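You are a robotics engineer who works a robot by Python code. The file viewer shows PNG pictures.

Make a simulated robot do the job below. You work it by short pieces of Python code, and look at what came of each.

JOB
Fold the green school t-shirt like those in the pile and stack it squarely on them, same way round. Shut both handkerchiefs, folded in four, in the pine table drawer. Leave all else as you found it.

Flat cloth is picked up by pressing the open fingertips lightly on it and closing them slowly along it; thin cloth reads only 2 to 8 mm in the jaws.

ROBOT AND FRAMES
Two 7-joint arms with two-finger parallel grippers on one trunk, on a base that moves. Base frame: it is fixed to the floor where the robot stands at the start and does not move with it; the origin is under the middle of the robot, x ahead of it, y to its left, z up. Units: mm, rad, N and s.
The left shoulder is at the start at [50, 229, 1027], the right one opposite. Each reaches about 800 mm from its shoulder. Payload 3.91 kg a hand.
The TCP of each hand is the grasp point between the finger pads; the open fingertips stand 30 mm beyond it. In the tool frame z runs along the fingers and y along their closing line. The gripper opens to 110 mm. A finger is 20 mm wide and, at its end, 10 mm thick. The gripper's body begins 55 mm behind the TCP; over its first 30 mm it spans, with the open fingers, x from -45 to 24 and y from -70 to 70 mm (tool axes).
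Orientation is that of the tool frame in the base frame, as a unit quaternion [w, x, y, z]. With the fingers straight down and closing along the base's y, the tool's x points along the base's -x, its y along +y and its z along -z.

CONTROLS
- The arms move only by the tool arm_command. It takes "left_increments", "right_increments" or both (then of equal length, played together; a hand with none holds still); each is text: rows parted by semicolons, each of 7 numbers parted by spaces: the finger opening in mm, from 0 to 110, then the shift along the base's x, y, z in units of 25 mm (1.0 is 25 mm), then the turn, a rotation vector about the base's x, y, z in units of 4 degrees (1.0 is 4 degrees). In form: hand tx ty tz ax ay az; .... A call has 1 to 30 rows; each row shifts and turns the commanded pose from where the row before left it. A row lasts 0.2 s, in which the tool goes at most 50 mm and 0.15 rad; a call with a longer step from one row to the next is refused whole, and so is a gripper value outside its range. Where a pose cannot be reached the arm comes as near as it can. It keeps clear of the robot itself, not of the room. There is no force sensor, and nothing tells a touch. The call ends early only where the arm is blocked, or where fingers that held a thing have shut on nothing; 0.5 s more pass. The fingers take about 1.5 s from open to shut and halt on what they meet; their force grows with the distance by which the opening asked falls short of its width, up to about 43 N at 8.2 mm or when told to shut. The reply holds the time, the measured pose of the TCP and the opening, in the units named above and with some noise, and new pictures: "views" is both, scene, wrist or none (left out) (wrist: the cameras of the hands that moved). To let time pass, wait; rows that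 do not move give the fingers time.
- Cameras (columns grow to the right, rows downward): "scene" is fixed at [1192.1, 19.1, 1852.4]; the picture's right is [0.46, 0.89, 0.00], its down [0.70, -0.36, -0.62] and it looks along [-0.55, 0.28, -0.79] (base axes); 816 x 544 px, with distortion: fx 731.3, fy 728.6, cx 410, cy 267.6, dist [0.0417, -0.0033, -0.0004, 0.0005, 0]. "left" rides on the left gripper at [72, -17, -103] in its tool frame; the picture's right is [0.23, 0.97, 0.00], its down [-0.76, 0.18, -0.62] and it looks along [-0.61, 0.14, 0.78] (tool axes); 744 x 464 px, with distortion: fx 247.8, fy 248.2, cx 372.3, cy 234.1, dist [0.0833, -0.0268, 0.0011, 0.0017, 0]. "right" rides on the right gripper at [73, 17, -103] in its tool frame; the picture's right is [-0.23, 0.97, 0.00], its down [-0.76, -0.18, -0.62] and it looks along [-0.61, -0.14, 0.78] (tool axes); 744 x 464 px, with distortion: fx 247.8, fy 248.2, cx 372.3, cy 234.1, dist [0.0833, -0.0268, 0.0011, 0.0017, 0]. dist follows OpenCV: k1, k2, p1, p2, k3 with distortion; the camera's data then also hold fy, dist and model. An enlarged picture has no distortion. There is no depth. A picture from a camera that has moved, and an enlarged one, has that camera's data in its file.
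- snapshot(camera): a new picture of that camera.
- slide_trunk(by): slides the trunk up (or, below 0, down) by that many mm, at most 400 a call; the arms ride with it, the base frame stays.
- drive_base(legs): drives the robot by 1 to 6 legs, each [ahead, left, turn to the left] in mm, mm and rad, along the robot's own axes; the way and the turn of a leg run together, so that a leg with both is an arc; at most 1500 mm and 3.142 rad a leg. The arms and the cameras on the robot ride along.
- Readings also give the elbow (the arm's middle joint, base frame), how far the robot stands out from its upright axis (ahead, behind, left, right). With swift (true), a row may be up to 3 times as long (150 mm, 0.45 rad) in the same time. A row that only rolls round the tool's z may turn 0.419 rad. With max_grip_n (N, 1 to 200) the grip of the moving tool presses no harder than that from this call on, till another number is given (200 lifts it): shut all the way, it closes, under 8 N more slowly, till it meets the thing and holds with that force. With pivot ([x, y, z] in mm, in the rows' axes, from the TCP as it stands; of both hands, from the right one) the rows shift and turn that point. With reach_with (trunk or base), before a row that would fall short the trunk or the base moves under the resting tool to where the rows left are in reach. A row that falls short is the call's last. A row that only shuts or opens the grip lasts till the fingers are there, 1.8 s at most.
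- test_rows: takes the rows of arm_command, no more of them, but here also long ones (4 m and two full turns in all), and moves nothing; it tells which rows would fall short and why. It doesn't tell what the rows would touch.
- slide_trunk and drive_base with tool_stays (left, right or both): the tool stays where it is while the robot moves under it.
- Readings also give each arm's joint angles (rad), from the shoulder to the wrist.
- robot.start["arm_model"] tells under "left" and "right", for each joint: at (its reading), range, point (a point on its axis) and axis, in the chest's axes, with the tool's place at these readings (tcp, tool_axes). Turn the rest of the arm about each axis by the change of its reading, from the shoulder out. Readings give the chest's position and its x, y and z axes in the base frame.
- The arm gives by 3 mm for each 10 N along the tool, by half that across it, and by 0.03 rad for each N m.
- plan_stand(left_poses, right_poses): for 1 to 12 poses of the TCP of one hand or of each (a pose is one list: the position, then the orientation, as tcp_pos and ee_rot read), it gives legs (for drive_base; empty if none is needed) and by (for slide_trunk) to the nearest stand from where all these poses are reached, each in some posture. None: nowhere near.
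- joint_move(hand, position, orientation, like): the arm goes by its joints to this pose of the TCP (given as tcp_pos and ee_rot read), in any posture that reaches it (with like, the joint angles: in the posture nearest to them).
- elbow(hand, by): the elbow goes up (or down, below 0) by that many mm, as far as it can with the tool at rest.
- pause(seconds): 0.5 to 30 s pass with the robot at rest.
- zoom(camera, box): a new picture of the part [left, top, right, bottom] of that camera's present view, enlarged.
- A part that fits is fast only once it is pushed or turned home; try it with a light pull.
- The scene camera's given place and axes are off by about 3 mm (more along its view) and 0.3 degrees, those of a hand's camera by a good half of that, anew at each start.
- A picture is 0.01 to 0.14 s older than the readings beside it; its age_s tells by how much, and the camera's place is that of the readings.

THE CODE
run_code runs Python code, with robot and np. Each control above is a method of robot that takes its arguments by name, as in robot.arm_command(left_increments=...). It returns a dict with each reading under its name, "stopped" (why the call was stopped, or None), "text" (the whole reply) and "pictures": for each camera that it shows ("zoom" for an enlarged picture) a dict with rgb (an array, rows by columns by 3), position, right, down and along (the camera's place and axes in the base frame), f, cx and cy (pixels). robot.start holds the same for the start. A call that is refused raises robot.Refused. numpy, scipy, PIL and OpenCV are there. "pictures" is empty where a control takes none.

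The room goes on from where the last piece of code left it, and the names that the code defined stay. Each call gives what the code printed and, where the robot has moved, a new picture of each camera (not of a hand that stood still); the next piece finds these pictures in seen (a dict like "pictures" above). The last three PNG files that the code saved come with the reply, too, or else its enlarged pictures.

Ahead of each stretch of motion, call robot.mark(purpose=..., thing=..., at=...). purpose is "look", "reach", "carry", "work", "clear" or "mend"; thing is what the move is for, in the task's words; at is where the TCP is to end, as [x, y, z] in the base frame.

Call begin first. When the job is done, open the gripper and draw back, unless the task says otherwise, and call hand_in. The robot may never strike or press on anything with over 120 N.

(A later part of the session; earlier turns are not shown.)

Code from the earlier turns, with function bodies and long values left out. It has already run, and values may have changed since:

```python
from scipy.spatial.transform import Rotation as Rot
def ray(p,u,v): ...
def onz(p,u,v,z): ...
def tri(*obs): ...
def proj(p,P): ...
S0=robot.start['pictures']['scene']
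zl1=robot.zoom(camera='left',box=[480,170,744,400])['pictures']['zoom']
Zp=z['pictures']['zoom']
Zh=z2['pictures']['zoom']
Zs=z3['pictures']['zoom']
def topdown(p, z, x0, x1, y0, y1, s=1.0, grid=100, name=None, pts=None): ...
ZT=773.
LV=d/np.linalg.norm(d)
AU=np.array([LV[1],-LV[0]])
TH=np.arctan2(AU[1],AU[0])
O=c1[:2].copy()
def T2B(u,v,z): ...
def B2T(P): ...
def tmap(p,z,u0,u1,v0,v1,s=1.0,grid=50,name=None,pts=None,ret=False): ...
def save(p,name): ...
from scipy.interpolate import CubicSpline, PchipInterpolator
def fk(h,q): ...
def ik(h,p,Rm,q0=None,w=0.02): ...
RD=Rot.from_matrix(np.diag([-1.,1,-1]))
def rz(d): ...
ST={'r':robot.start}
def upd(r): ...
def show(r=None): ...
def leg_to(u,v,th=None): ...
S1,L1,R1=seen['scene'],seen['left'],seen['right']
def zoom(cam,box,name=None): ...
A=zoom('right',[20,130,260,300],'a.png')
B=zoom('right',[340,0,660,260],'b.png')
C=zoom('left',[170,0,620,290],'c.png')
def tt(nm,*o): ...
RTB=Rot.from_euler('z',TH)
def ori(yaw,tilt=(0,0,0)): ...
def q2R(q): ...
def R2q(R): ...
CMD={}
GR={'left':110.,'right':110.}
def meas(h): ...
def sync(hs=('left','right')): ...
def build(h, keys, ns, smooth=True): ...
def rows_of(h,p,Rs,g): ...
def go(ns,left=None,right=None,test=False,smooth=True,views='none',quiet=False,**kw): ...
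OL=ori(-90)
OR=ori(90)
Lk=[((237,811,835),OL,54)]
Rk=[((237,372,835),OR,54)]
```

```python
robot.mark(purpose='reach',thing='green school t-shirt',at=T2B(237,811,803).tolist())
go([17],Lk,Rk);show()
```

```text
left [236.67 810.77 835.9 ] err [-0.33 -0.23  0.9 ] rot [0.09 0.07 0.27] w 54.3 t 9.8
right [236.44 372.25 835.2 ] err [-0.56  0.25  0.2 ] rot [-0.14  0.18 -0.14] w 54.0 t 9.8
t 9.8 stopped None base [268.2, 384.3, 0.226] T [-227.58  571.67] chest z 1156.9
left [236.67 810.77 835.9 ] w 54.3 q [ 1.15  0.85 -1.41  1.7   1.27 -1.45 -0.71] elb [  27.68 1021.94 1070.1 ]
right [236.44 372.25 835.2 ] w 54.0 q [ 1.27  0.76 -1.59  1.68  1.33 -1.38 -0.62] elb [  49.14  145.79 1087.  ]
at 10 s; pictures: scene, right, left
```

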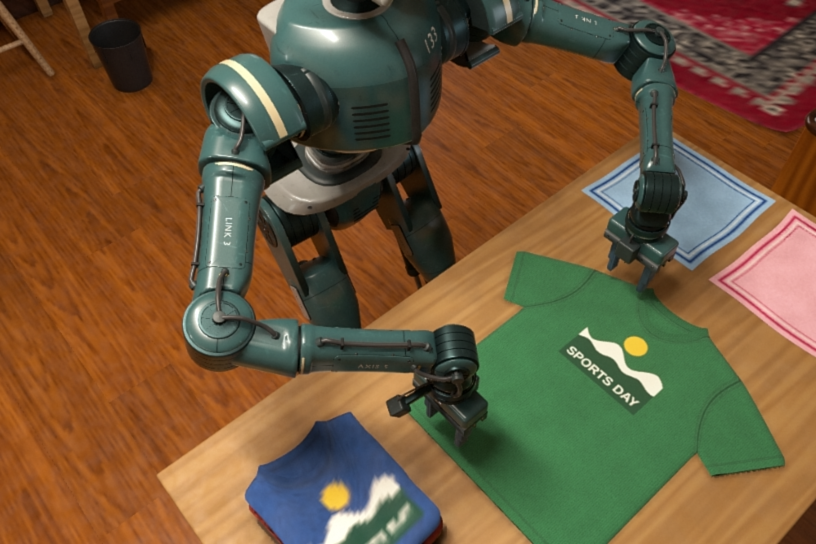

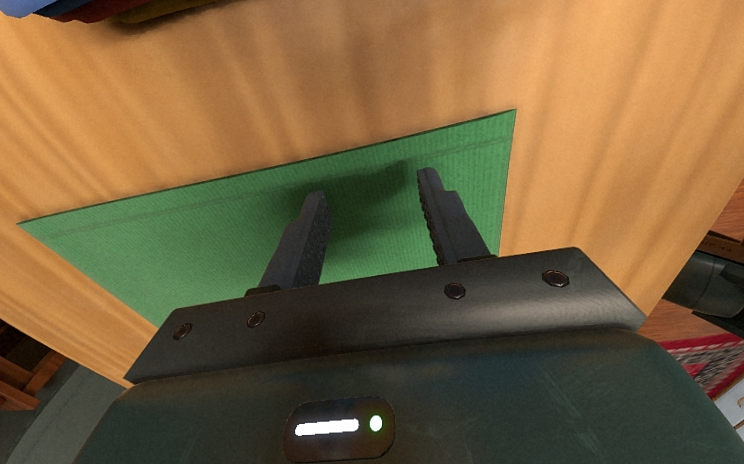

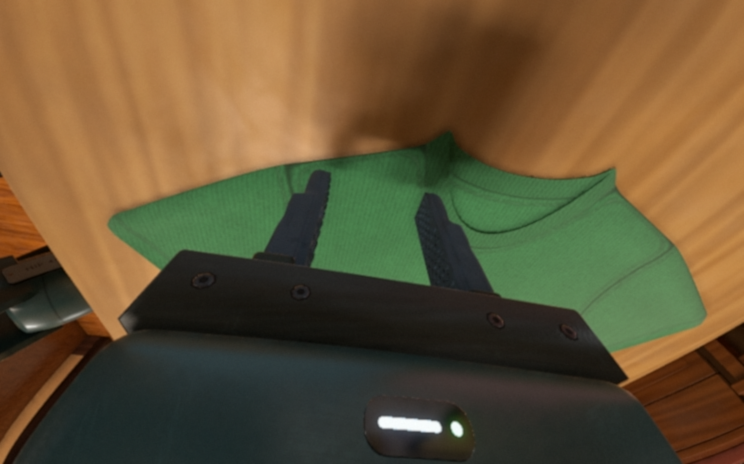

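```python
S2,L2,R2=seen['scene'],seen['left'],seen['right']
# heights by same-camera triangulation
tt('hemN R',(A,582,66),(R2,516,110))
tt('colN L',(C,268,311),(L2,448,130))
tt('colF L',(C,258,381),(L2,615,167))
for z in (770,774):
    print(z,'R hemN',B2T(onz(R2,516,110,z)),'hemF',B2T(onz(R2,18,223,z)),'L colN',B2T(onz(L2,448,130,z)),'colF',B2T(onz(L2,615,167,z)),'shN',B2T(onz(L2,286,165,z)))
tmap(R2,774,100,560,300,520,2,name='a.png',pts=[(210,372),(264,372)]);tmap(L2,774,40,560,700,920,2,name='b.png',pts=[(210,811),(264,811)])
zoom('right',[380,80,560,200],'c.png');
```

```text
hemN R [143.96 354.43 774.65] [1.4 1.4]
colN L [277.2  848.23 773.45] [1.1 1.1]
colF L [389.75 848.62 778.1 ] [0.9 0.9]
770 R hemN [143.07 356.66 770.  ] hemF [519.46 353.39 770.  ] L colN [279.03 846.46 770.  ] colF [399.24 847.54 770.  ] shN [177.83 798.56 770.  ]
774 R hemN [144.88 355.31 774.  ] hemF [512.32 352.12 774.  ] L colN [277.65 847.32 774.  ] colF [395.   848.37 774.  ] shN [178.84 800.55 774.  ]
at 10 s; pictures: a.png, b.png, c.png
```

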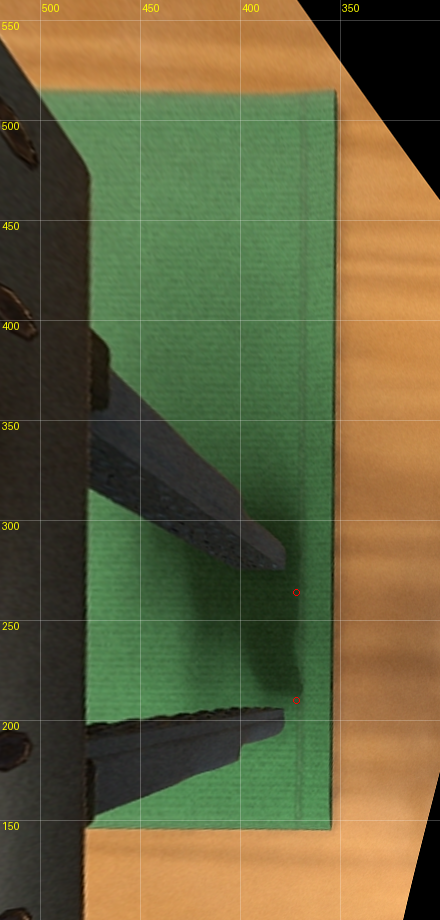

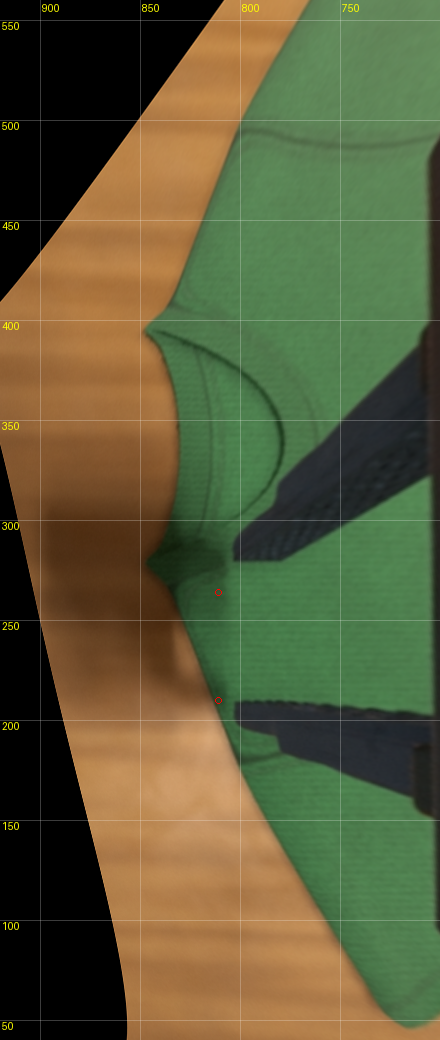

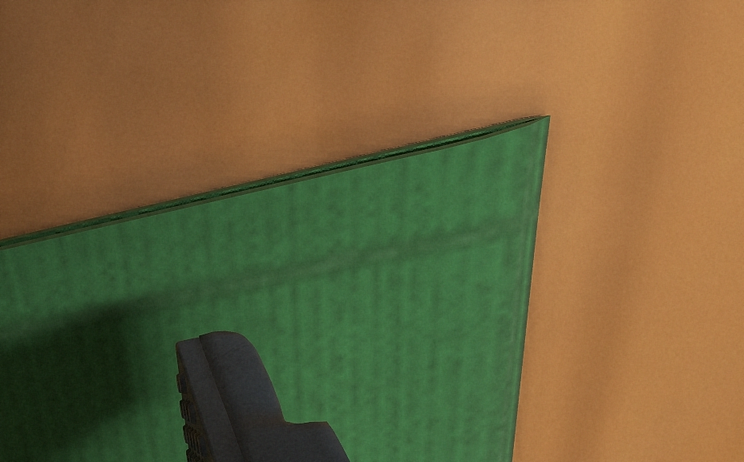

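```python
go([5],[((239,803,803),)],[((232,369,803),)])
go([2],[((239,803,800),)],[((232,369,800),)])
```

```text
left [238.43 803.15 807.7 ] err [-0.57  0.15  4.7 ] rot [0.09 0.07 0.27] w 54.3 t 11.2
right [232.39 369.11 805.1 ] err [0.39 0.11 2.1 ] rot [-0.16  0.02 -0.3 ] w 54.0 t 11.2
left [238.55 803.22 807.5 ] err [-0.45  0.22  7.5 ] rot [0.09 0.07 0.27] w 54.3 t 11.7
right [232.39 369.11 804.8 ] err [0.39 0.11 4.8 ] rot [-0.09 -0.07 -0.3 ] w 54.0 t 11.7
at 12 s; pictures: scene, right, left
```

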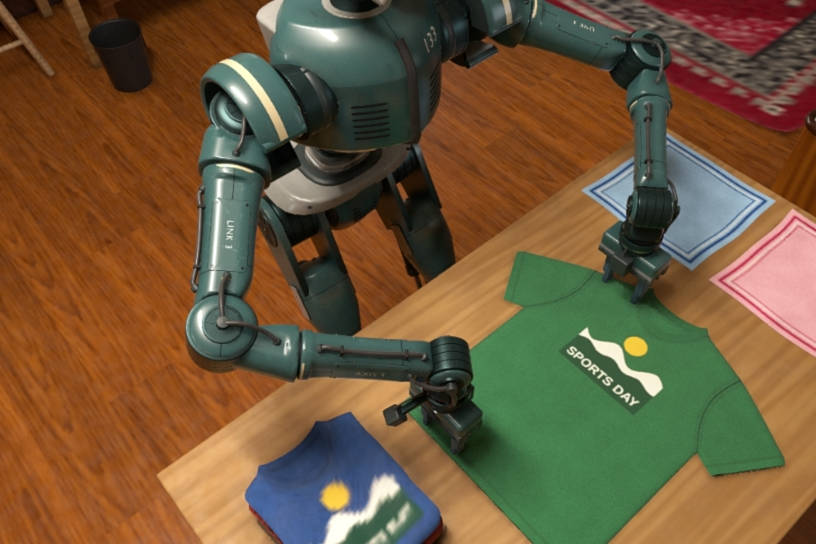

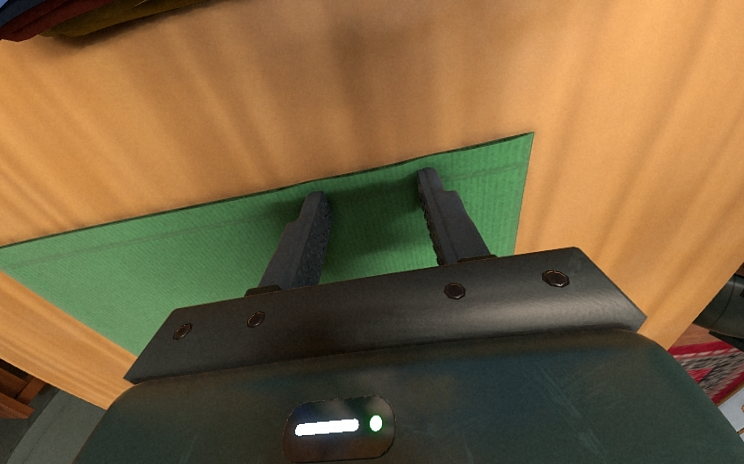

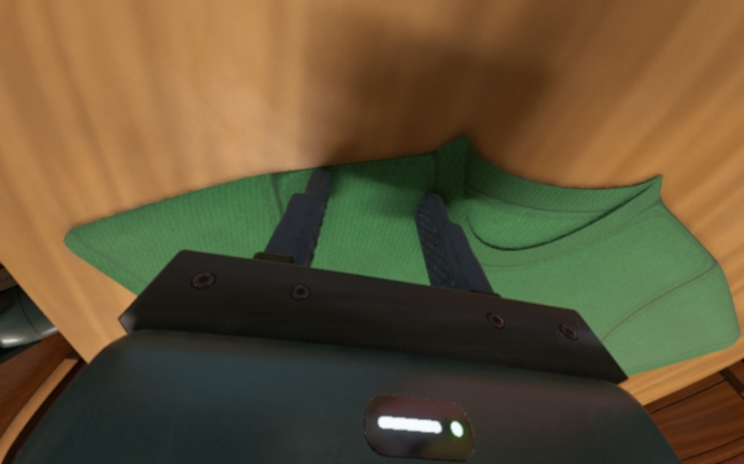

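```python
robot.mark(purpose='work',thing='green school t-shirt',at=T2B(239,803,805).tolist())
go([1,11,2],[((239,803,804.3),),(None,None,0),(None,)],[((232,369,802.3),),(None,None,0),(None,)])
zoom('right',[280,110,480,270],'a.png');zoom('left',[270,110,470,270],'b.png');
```

```text
left [238.44 802.32 807.8 ] err [-0.56 -0.68  3.5 ] rot [-0.13 -0.39 -0.3 ] w 3.6 t 17.1
right [232.17 369.47 805.3 ] err [0.17 0.47 3.  ] rot [ 0.12 -0.34  0.11] w 3.6 t 17.1
at 17 s; pictures: scene, right, left, a.png, b.png
```

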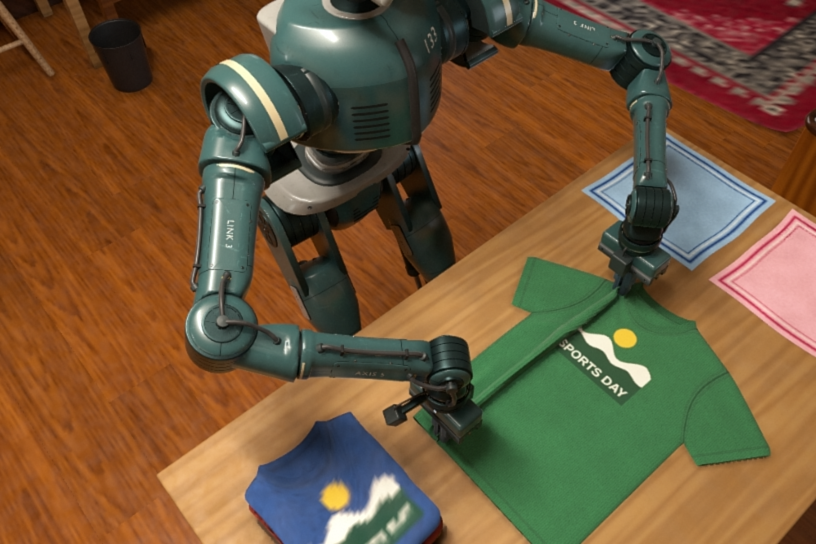

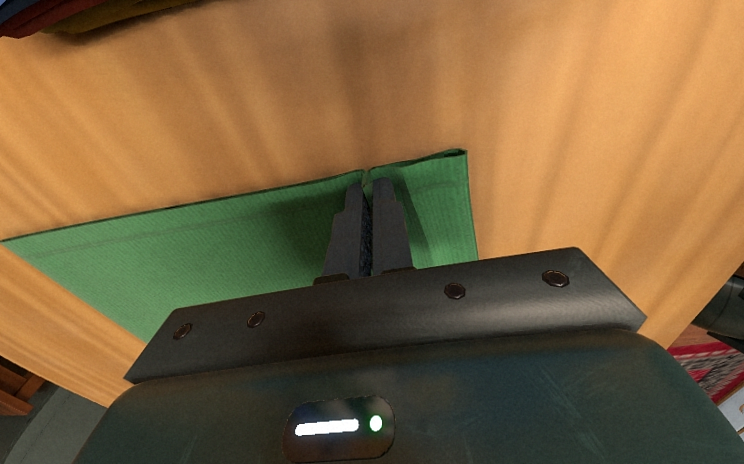

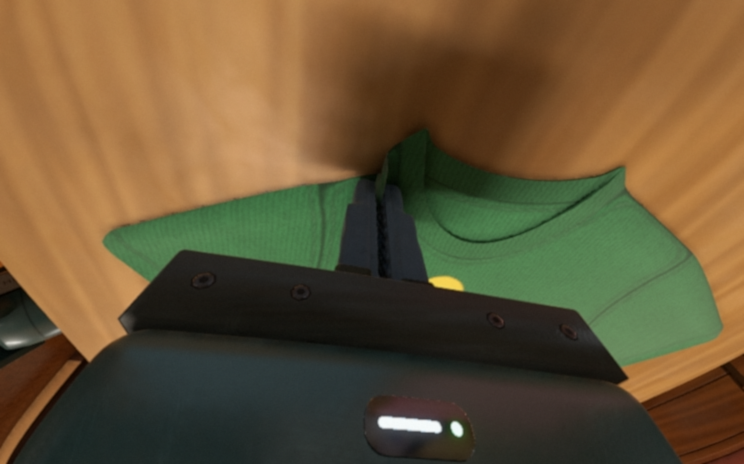

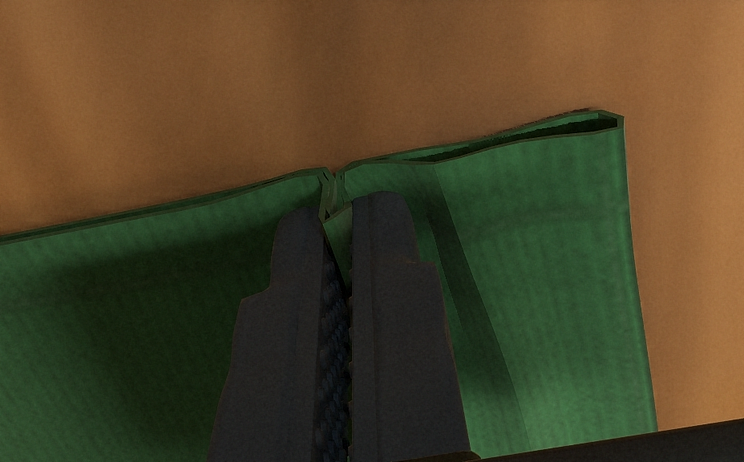

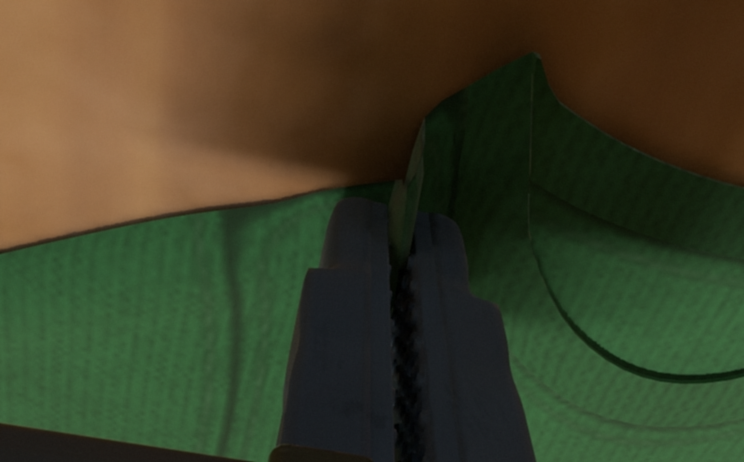

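```python
robot.mark(purpose='work',thing='green school t-shirt',at=T2B(340,805,1030).tolist())
go([4,8],[((250,804,860),),((340,805,1030),)],[((245,368,858),),((336,367,1028),)])
```

```text
left [ 339.08  804.64 1031.1 ] err [-0.92 -0.36  1.1 ] rot [-0.02 -0.16 -0.21] w 3.6 t 20.0
right [ 335.39  367.15 1028.3 ] err [-0.61  0.15  0.3 ] rot [0.   0.   0.27] w 3.6 t 20.0
at 20 s; pictures: scene, right, left
```

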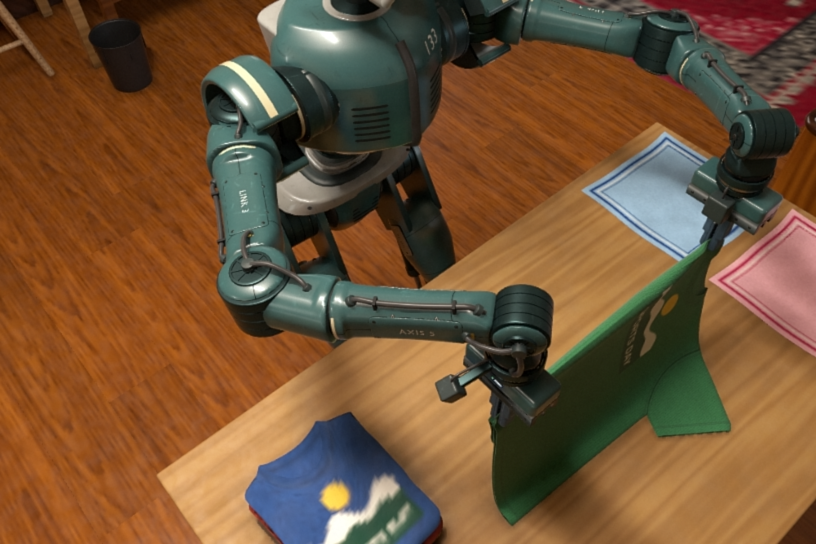

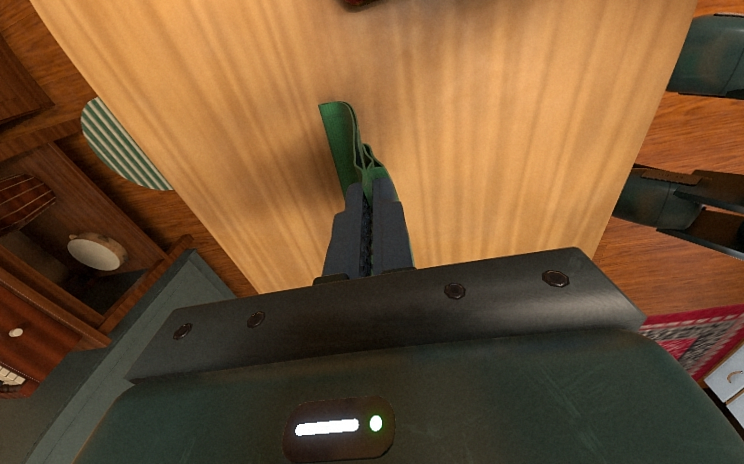

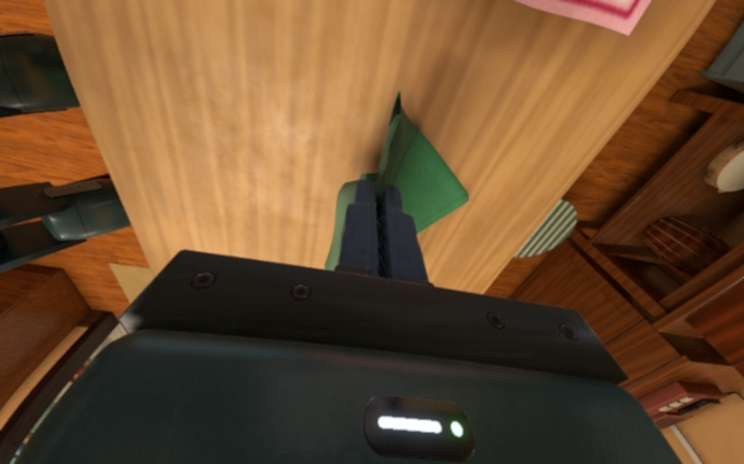

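```python
robot.mark(purpose='work',thing='green school t-shirt',at=T2B(375,805,985).tolist())
Lk=[((190,805,1182),),((375,805,985),)];Rk=[((186,367,1180),),((371,367,983),)]
go([10,14],Lk,Rk,test=True)
go([10],Lk[:1],Rk[:1])
```

```text
every row is in reach
left [ 189.5   804.54 1183.4 ] err [-0.5  -0.46  1.4 ] rot [ 0.21 -0.27  0.11] w 3.6 t 23.1
right [ 185.89  366.93 1180.7 ] err [-0.11 -0.07  0.7 ] rot [-0.07  0.09 -0.14] w 3.6 t 23.1
at 23 s; pictures: scene, right, left
```

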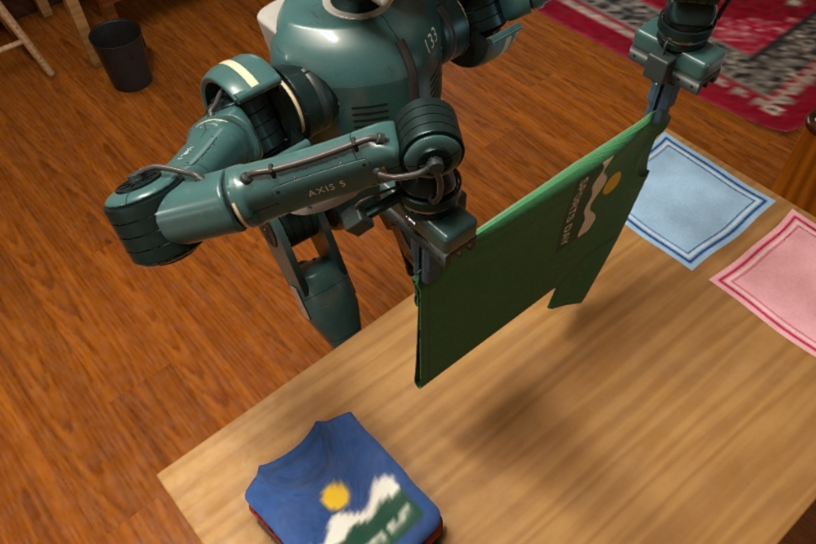

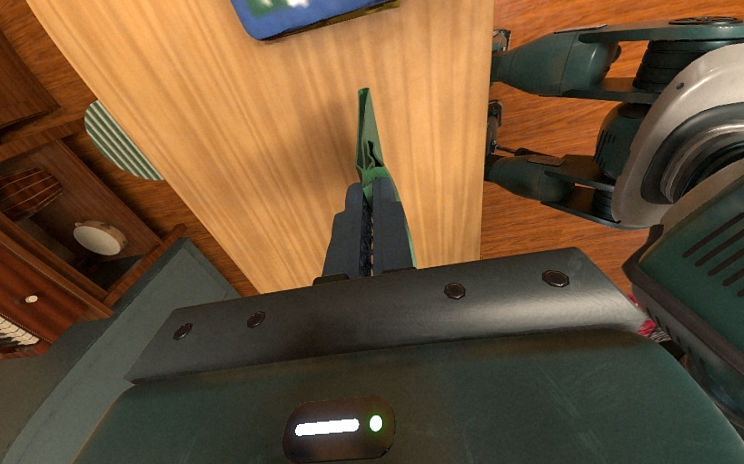

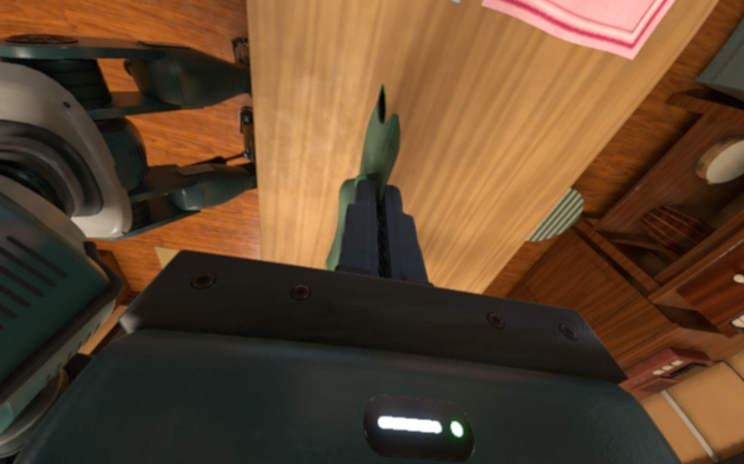

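```python
def onu(p,a,b,u):
    o,d=ray(p,a,b);t=(u-(o[:2]-O)@AU)/(d[:2]@AU);return B2T(o+t*d)
def onv(p,a,b,v):
    o,d=ray(p,a,b);t=(v-(o[:2]-O)@LV)/(d[:2]@LV);return B2T(o+t*d)
S=seen['scene']
for a,b in((419,387),(555,289),(548,308),(583,302),(612,183)): print(onu(S,a,b,192))
tt('hem corner',(S,419,387),(seen['right'],364,88))
go([15],[((385,805,988),)],[((381,367,986),)])
```

```text
[192.   359.81 877.92]
[192.   667.1  852.12]
[192.   660.72 801.63]
[192.   778.49 710.62]
[ 192.    748.2  1052.64]
hem corner [195.09 352.63 888.72] [3.4 3.4]
left [384.75 804.65 988.4 ] err [-0.25 -0.35  0.4 ] rot [-0.09 -0.07 -0.14] w 3.6 t 27.2
right [381.23 367.43 985.5 ] err [ 0.23  0.43 -0.5 ] rot [-0.07  0.09 -0.21] w 3.6 t 27.2
at 27 s; pictures: scene, right, left
```

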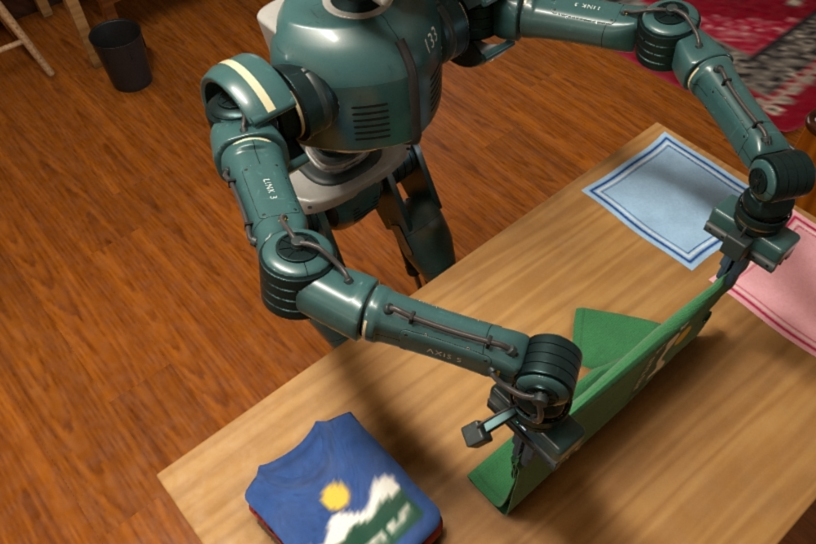

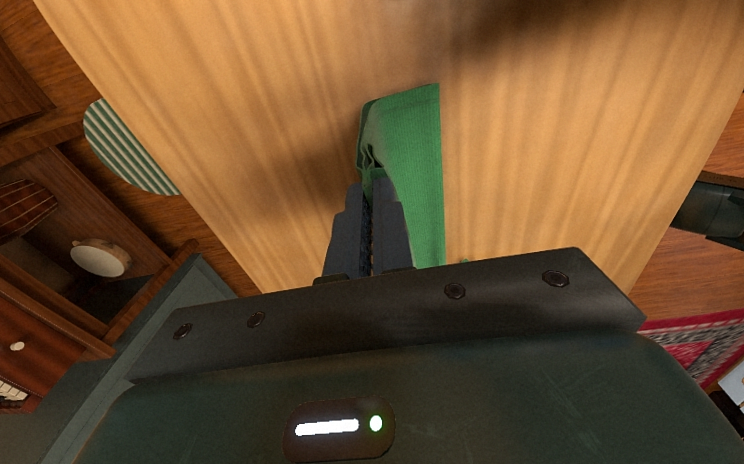

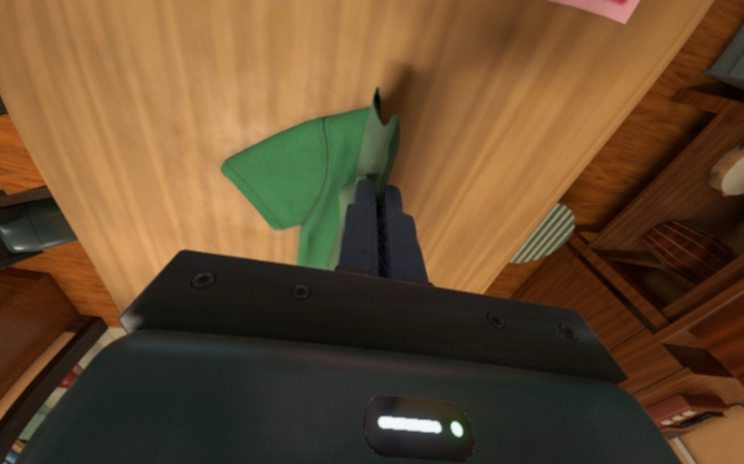

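```python
S,Lc,Rc=seen['scene'],seen['left'],seen['right']
print('seam R',B2T(onz(Rc,439,84,775)),B2T(onz(Rc,445,262,775)),'S',B2T(onz(S,468,476,775)))
print('seam L',B2T(onz(Lc,301,226,777)),B2T(onz(Lc,298,262,777)),'tip',B2T(onz(Lc,221,168,777)),B2T(onz(S,577,308,775)),'sh',B2T(onz(Lc,324,117,777)))
# pile measure
tmap(S0,822,60,400,40,340,2.5,name='a.png');tmap(R1,822,60,400,40,340,2.5,name='b.png');
```

```text
seam R [304.31 354.67 775.  ] [311.16 628.68 775.  ] S [313.78 353.14 775.  ]
seam L [312.76 622.96 777.  ] [311.72 541.33 777.  ] tip [208.14 695.9  777.  ] [215.86 716.47 775.  ] sh [331.86 789.32 777.  ]
at 27 s; pictures: a.png, b.png
```

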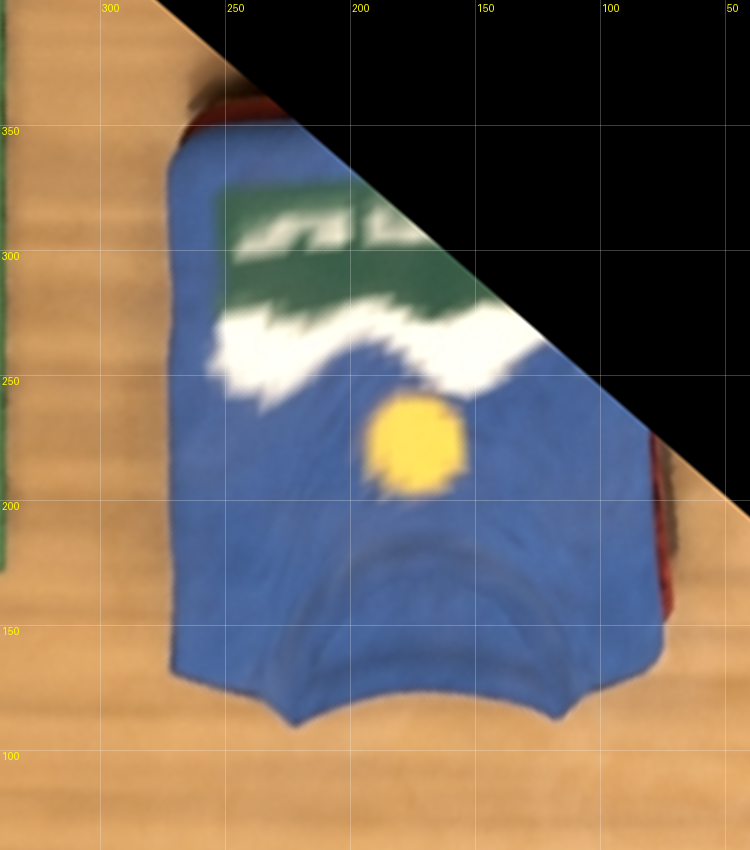

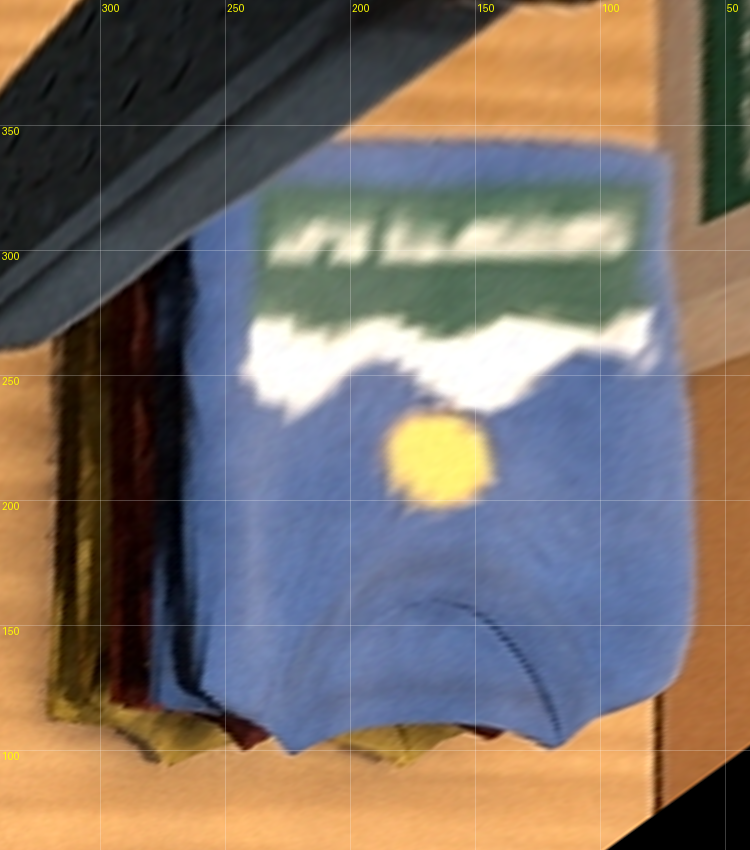

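```python
robot.mark(purpose='work',thing='green school t-shirt',at=T2B(203,805,816).tolist())
OLt=ori(-90,(0,-38,0));ORt=ori(90,(0,-38,0))
Lk=[((300,805,915),ori(-90,(0,-20,0))),((215,805,828),OLt)];Rk=[((296,367,913),ori(90,(0,-20,0))),((211,367,826),ORt)]
go([8,8],Lk,Rk,test=True)
go([8,8],Lk,Rk)
tmap(seen['scene'],780,100,480,300,920,1.8,name='a.png');
```

```text
every row is in reach
left [214.34 804.32 828.8 ] err [-0.66 -0.68  0.8 ] rot [0.13 0.26 0.16] w 3.6 t 31.4
right [210.75 366.81 825.8 ] err [-0.25 -0.19 -0.2 ] rot [ 0.15  0.18 -0.18] w 3.6 t 31.4
at 32 s; pictures: scene, right, left, a.png
```

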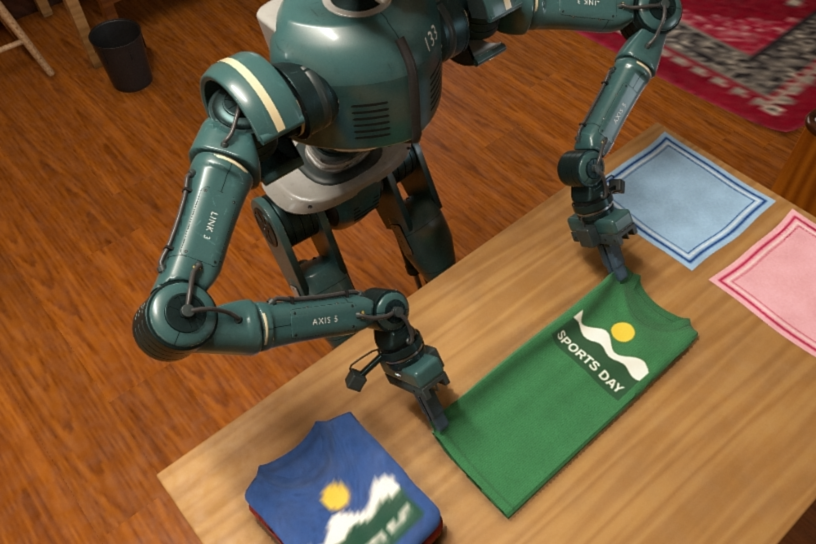

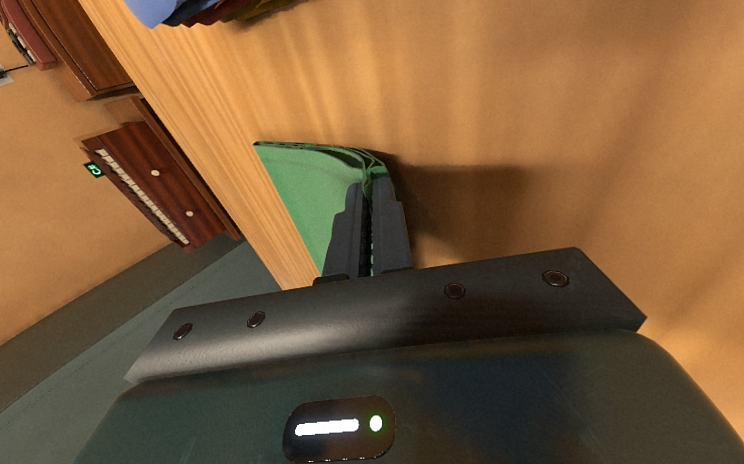

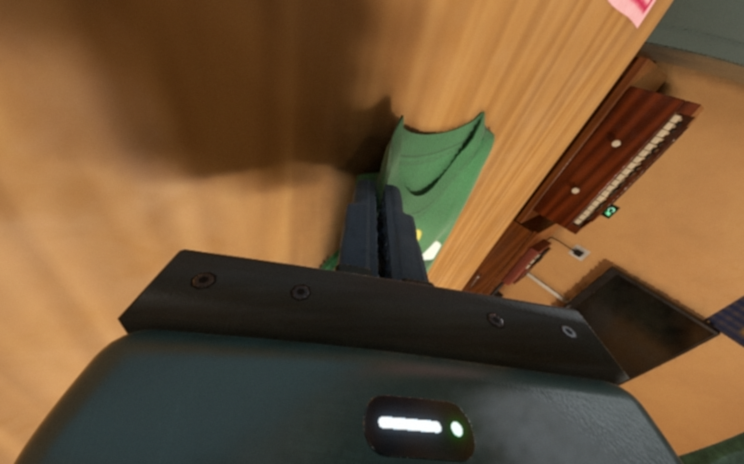

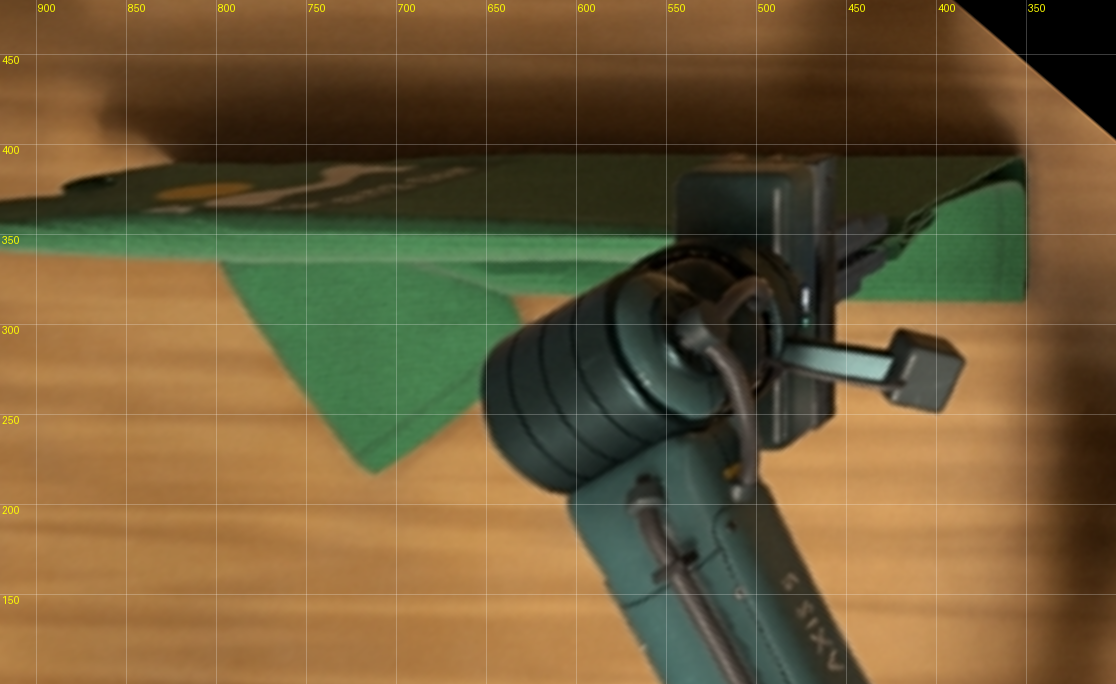

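```python
def snap(c='scene'): return robot.snapshot(camera=c)['pictures'][c]
Z=zoom('scene',[400,240,730,540])
tmap(Z,779,130,450,310,900,2,name='a.png');
zoom('right',[240,110,440,230],'b.png');
```

```text
at 32 s; pictures: a.png, b.png
```

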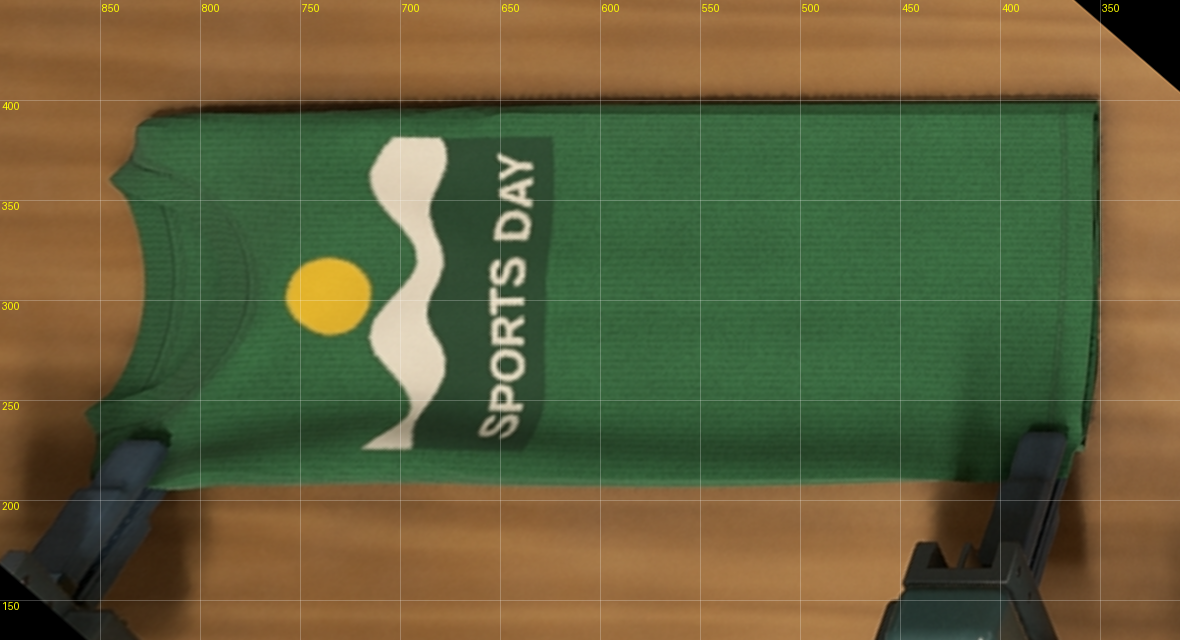

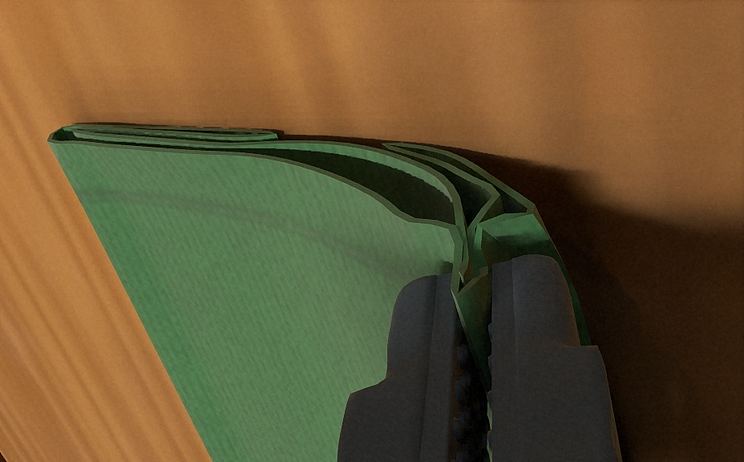

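```python
go([3],[((212,804,816),)],[((208,368,813),)])
robot.mark(purpose='clear',thing='green school t-shirt',at=T2B(165,800,880).tolist())
go([3,6],[(None,None,22),((168,804,875),None,30)],[(None,None,22),((164,368,872),None,30)])
Z=zoom('scene',[400,240,730,540]);tmap(Z,779,130,450,310,900,2,name='a.png');
```

```text
left [211.21 803.73 816.8 ] err [-0.79 -0.27  0.8 ] rot [0.13 0.26 0.16] w 3.6 t 32.6
right [207.44 368.43 813.5 ] err [-0.56  0.43  0.5 ] rot [ 0.08  0.27 -0.2 ] w 3.6 t 32.6
left [167.12 803.86 875.2 ] err [-0.88 -0.14  0.2 ] rot [-0.27 -0.1  -0.06] w 30.6 t 35.5
right [163.71 368.36 872.3 ] err [-0.29  0.36  0.3 ] rot [ 0.06  0.3  -0.13] w 30.2 t 35.5
at 36 s; pictures: scene, right, left, a.png
```

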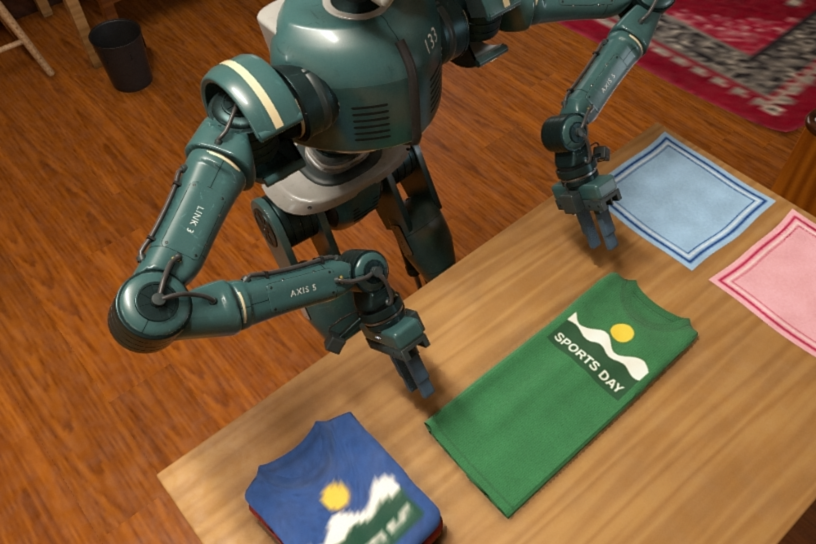

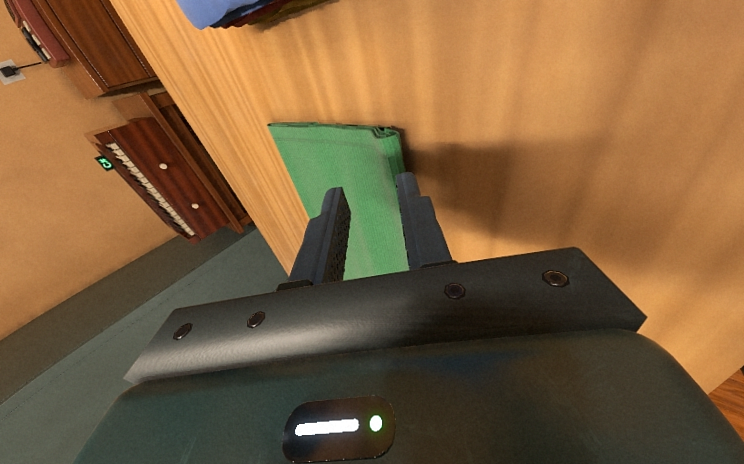

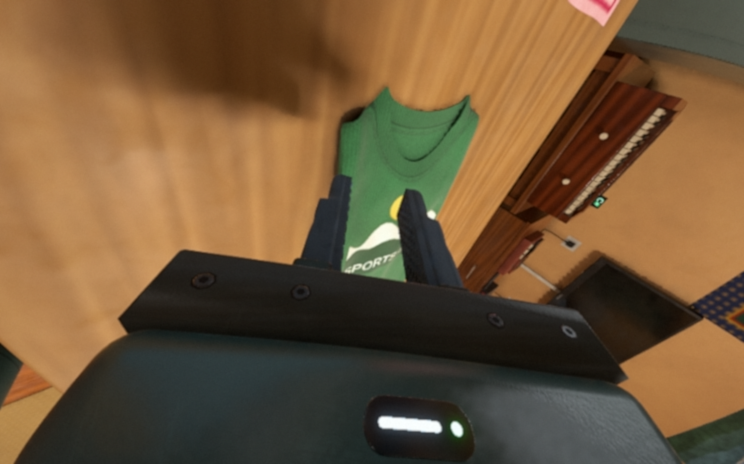

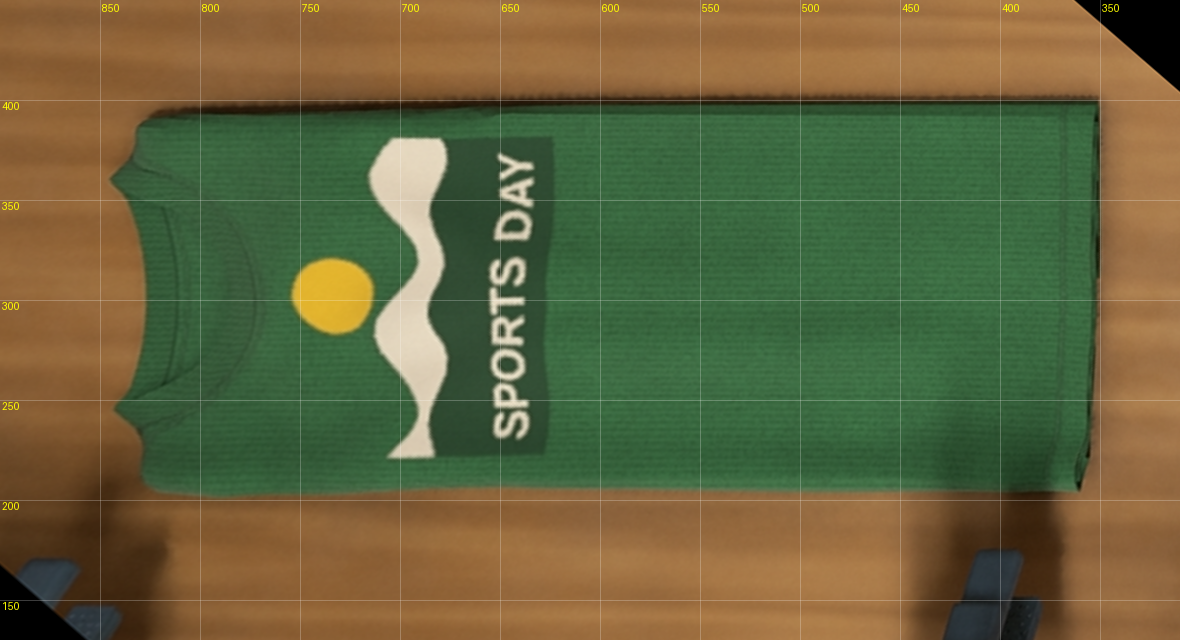

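```python
import os
print(os.listdir('.'))
# hand camera poses at t=23 rebuilt from the readings
def campose(h,pos,R,base):
    cp={'left':([72,-17,-103],[0.23,0.97,0],[-0.76,0.18,-0.62],[-0.61,0.14,0.78]),'right':([73,17,-103],[-0.23,0.97,0],[-0.76,-0.18,-0.62],[-0.61,-0.14,0.78])}[h]
    RB=RTB*R;d=dict(base);d['position']=T2B(*pos)+RB.apply(cp[0]);d['right']=RB.apply(cp[1]);d['down']=RB.apply(cp[2]);d['along']=RB.apply(cp[3]);return d
cr=campose('right',(186,367,1180.7),OR,R1);cl=campose('left',(189.5,804.5,1183.4),OL,L1)
print('pelvis front (mid-plane)',onv(cr,615,200,572),onv(cl,131,195,572))
print('chest front',onv(cr,623,268,572),onv(cl,122,275,572))
print('right shin',onv(cr,492,68,572-130),'left shin',onv(cl,250,80,572+130))
Z=zoom('scene',[230,100,480,370],'a.png')
```

```text
['now.json', '.link', '.new', 'a.png', 'top.png', '.mark', 'c.png', '.shown', 'printed.txt', 'pics', 'b.png']
pelvis front (mid-plane) [-131.67  572.    952.76] [-166.27  572.    911.17]
chest front [ -59.88  572.   1073.62] [ -72.78  572.   1067.2 ]
right shin [-106.86  442.    517.71] left shin [-112.04  702.    525.42]
at 36 s; pictures: a.png
```

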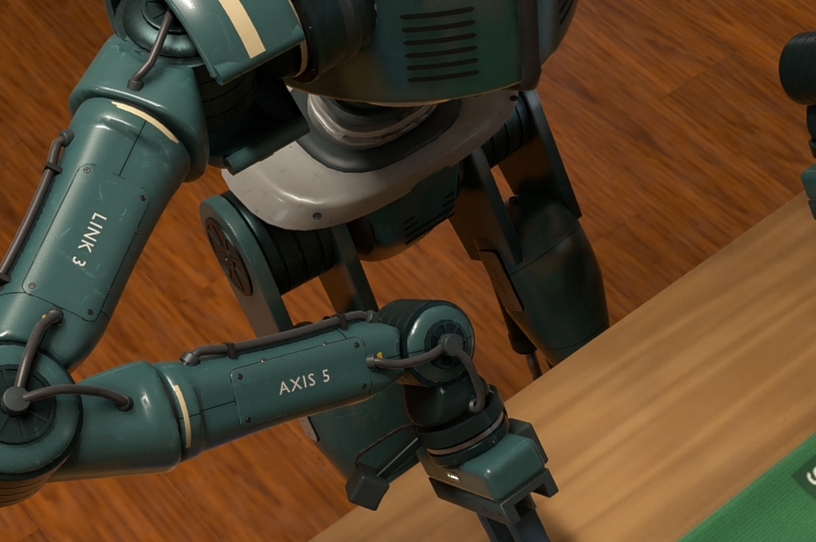

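```python
robot.mark(purpose='reach',thing='green school t-shirt',at=T2B(376,592,812).tolist())
r=upd(robot.drive_base(legs=[leg_to(-168,560)]));sync();show()
OL2=ori(-180);OR2=ori(0)
Lk=[((376,592,835),OL2,60)];Rk=[((223,592,833),OR2,60)]
go([18],Lk,Rk,test=True);
```

```text
t 36.8 stopped None base [329.1, 390.2, 0.234] T [-166.99  563.16] chest z 1156.0
left [225.99 795.45 875.7 ] w 30.6 q [ 1.44  1.13 -2.    2.39  0.41 -1.19  0.03] elb [  28.95 1066.07 1128.3 ]
right [225.71 359.71 872.3 ] w 30.2 q [ 1.44  1.02 -2.01  2.38  0.41 -1.25  0.1 ] elb [  58.28   80.75 1124.  ]
every row is in reach
at 37 s; pictures: scene, right, left
```

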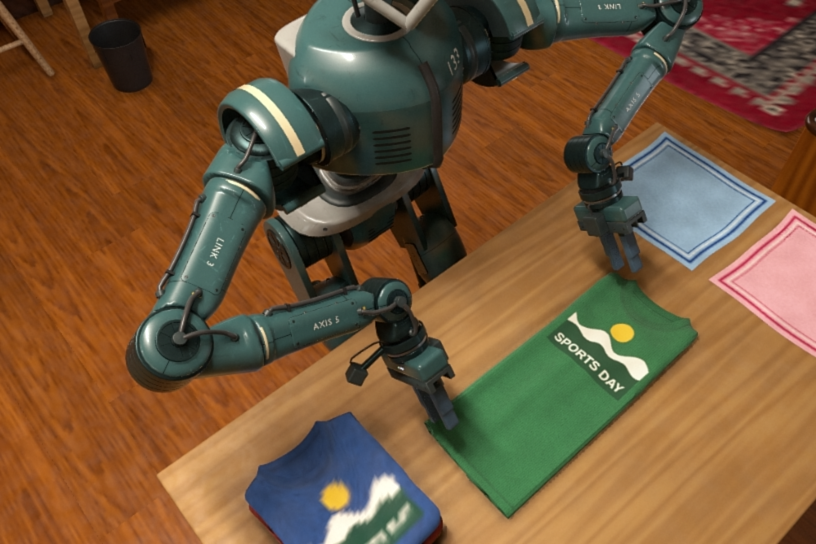

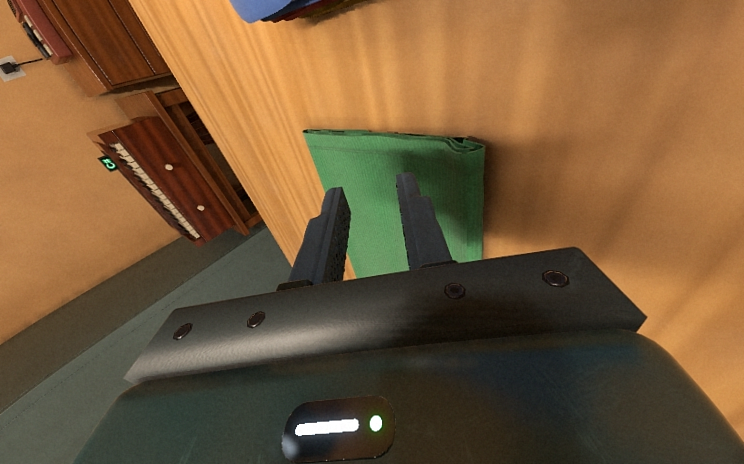

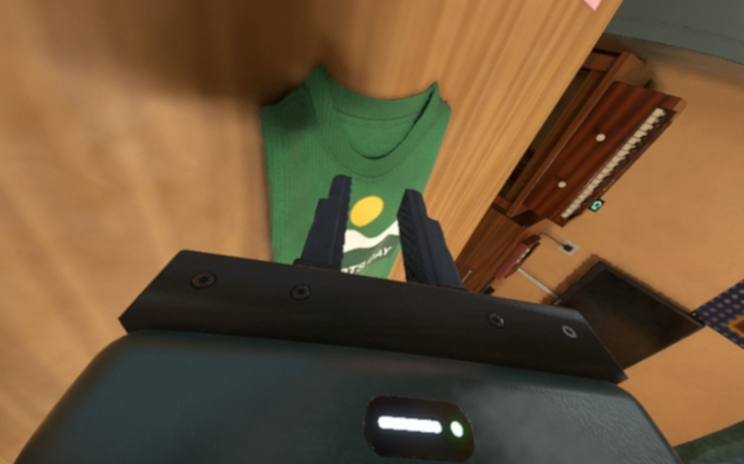

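```python
go([18],Lk,Rk);show()
Lc,Rc=snap('left'),snap('right')
tmap(Lc,781,180,440,480,720,2.5,name='a.png',pts=[(376,562),(376,622)]);tmap(Rc,781,180,440,480,720,2.5,name='b.png',pts=[(223,562),(223,622)]);
```

```text
left [375.99 591.79 835.1 ] err [-0.01 -0.21  0.1 ] rot [0.01 0.11 0.13] w 59.7 t 40.8
right [223.06 592.29 832.9 ] err [ 0.06  0.29 -0.1 ] rot [-0.01 -0.11  0.13] w 60.2 t 40.8
t 40.8 stopped None base [329.5, 390.2, 0.234] T [-166.6   563.07] chest z 1155.7
left [375.99 591.79 835.1 ] w 59.7 q [ 1.5   0.1  -1.94  1.05  1.71 -1.21 -2.2 ] elb [ 192.66  806.55 1127.9 ]
right [223.06 592.29 832.9 ] w 60.2 q [ 1.07  0.18 -1.43  1.64  1.08 -1.64  1.4 ] elb [ 155.1   299.26 1011.2 ]
at 41 s; pictures: scene, right, left, a.png, b.png
```

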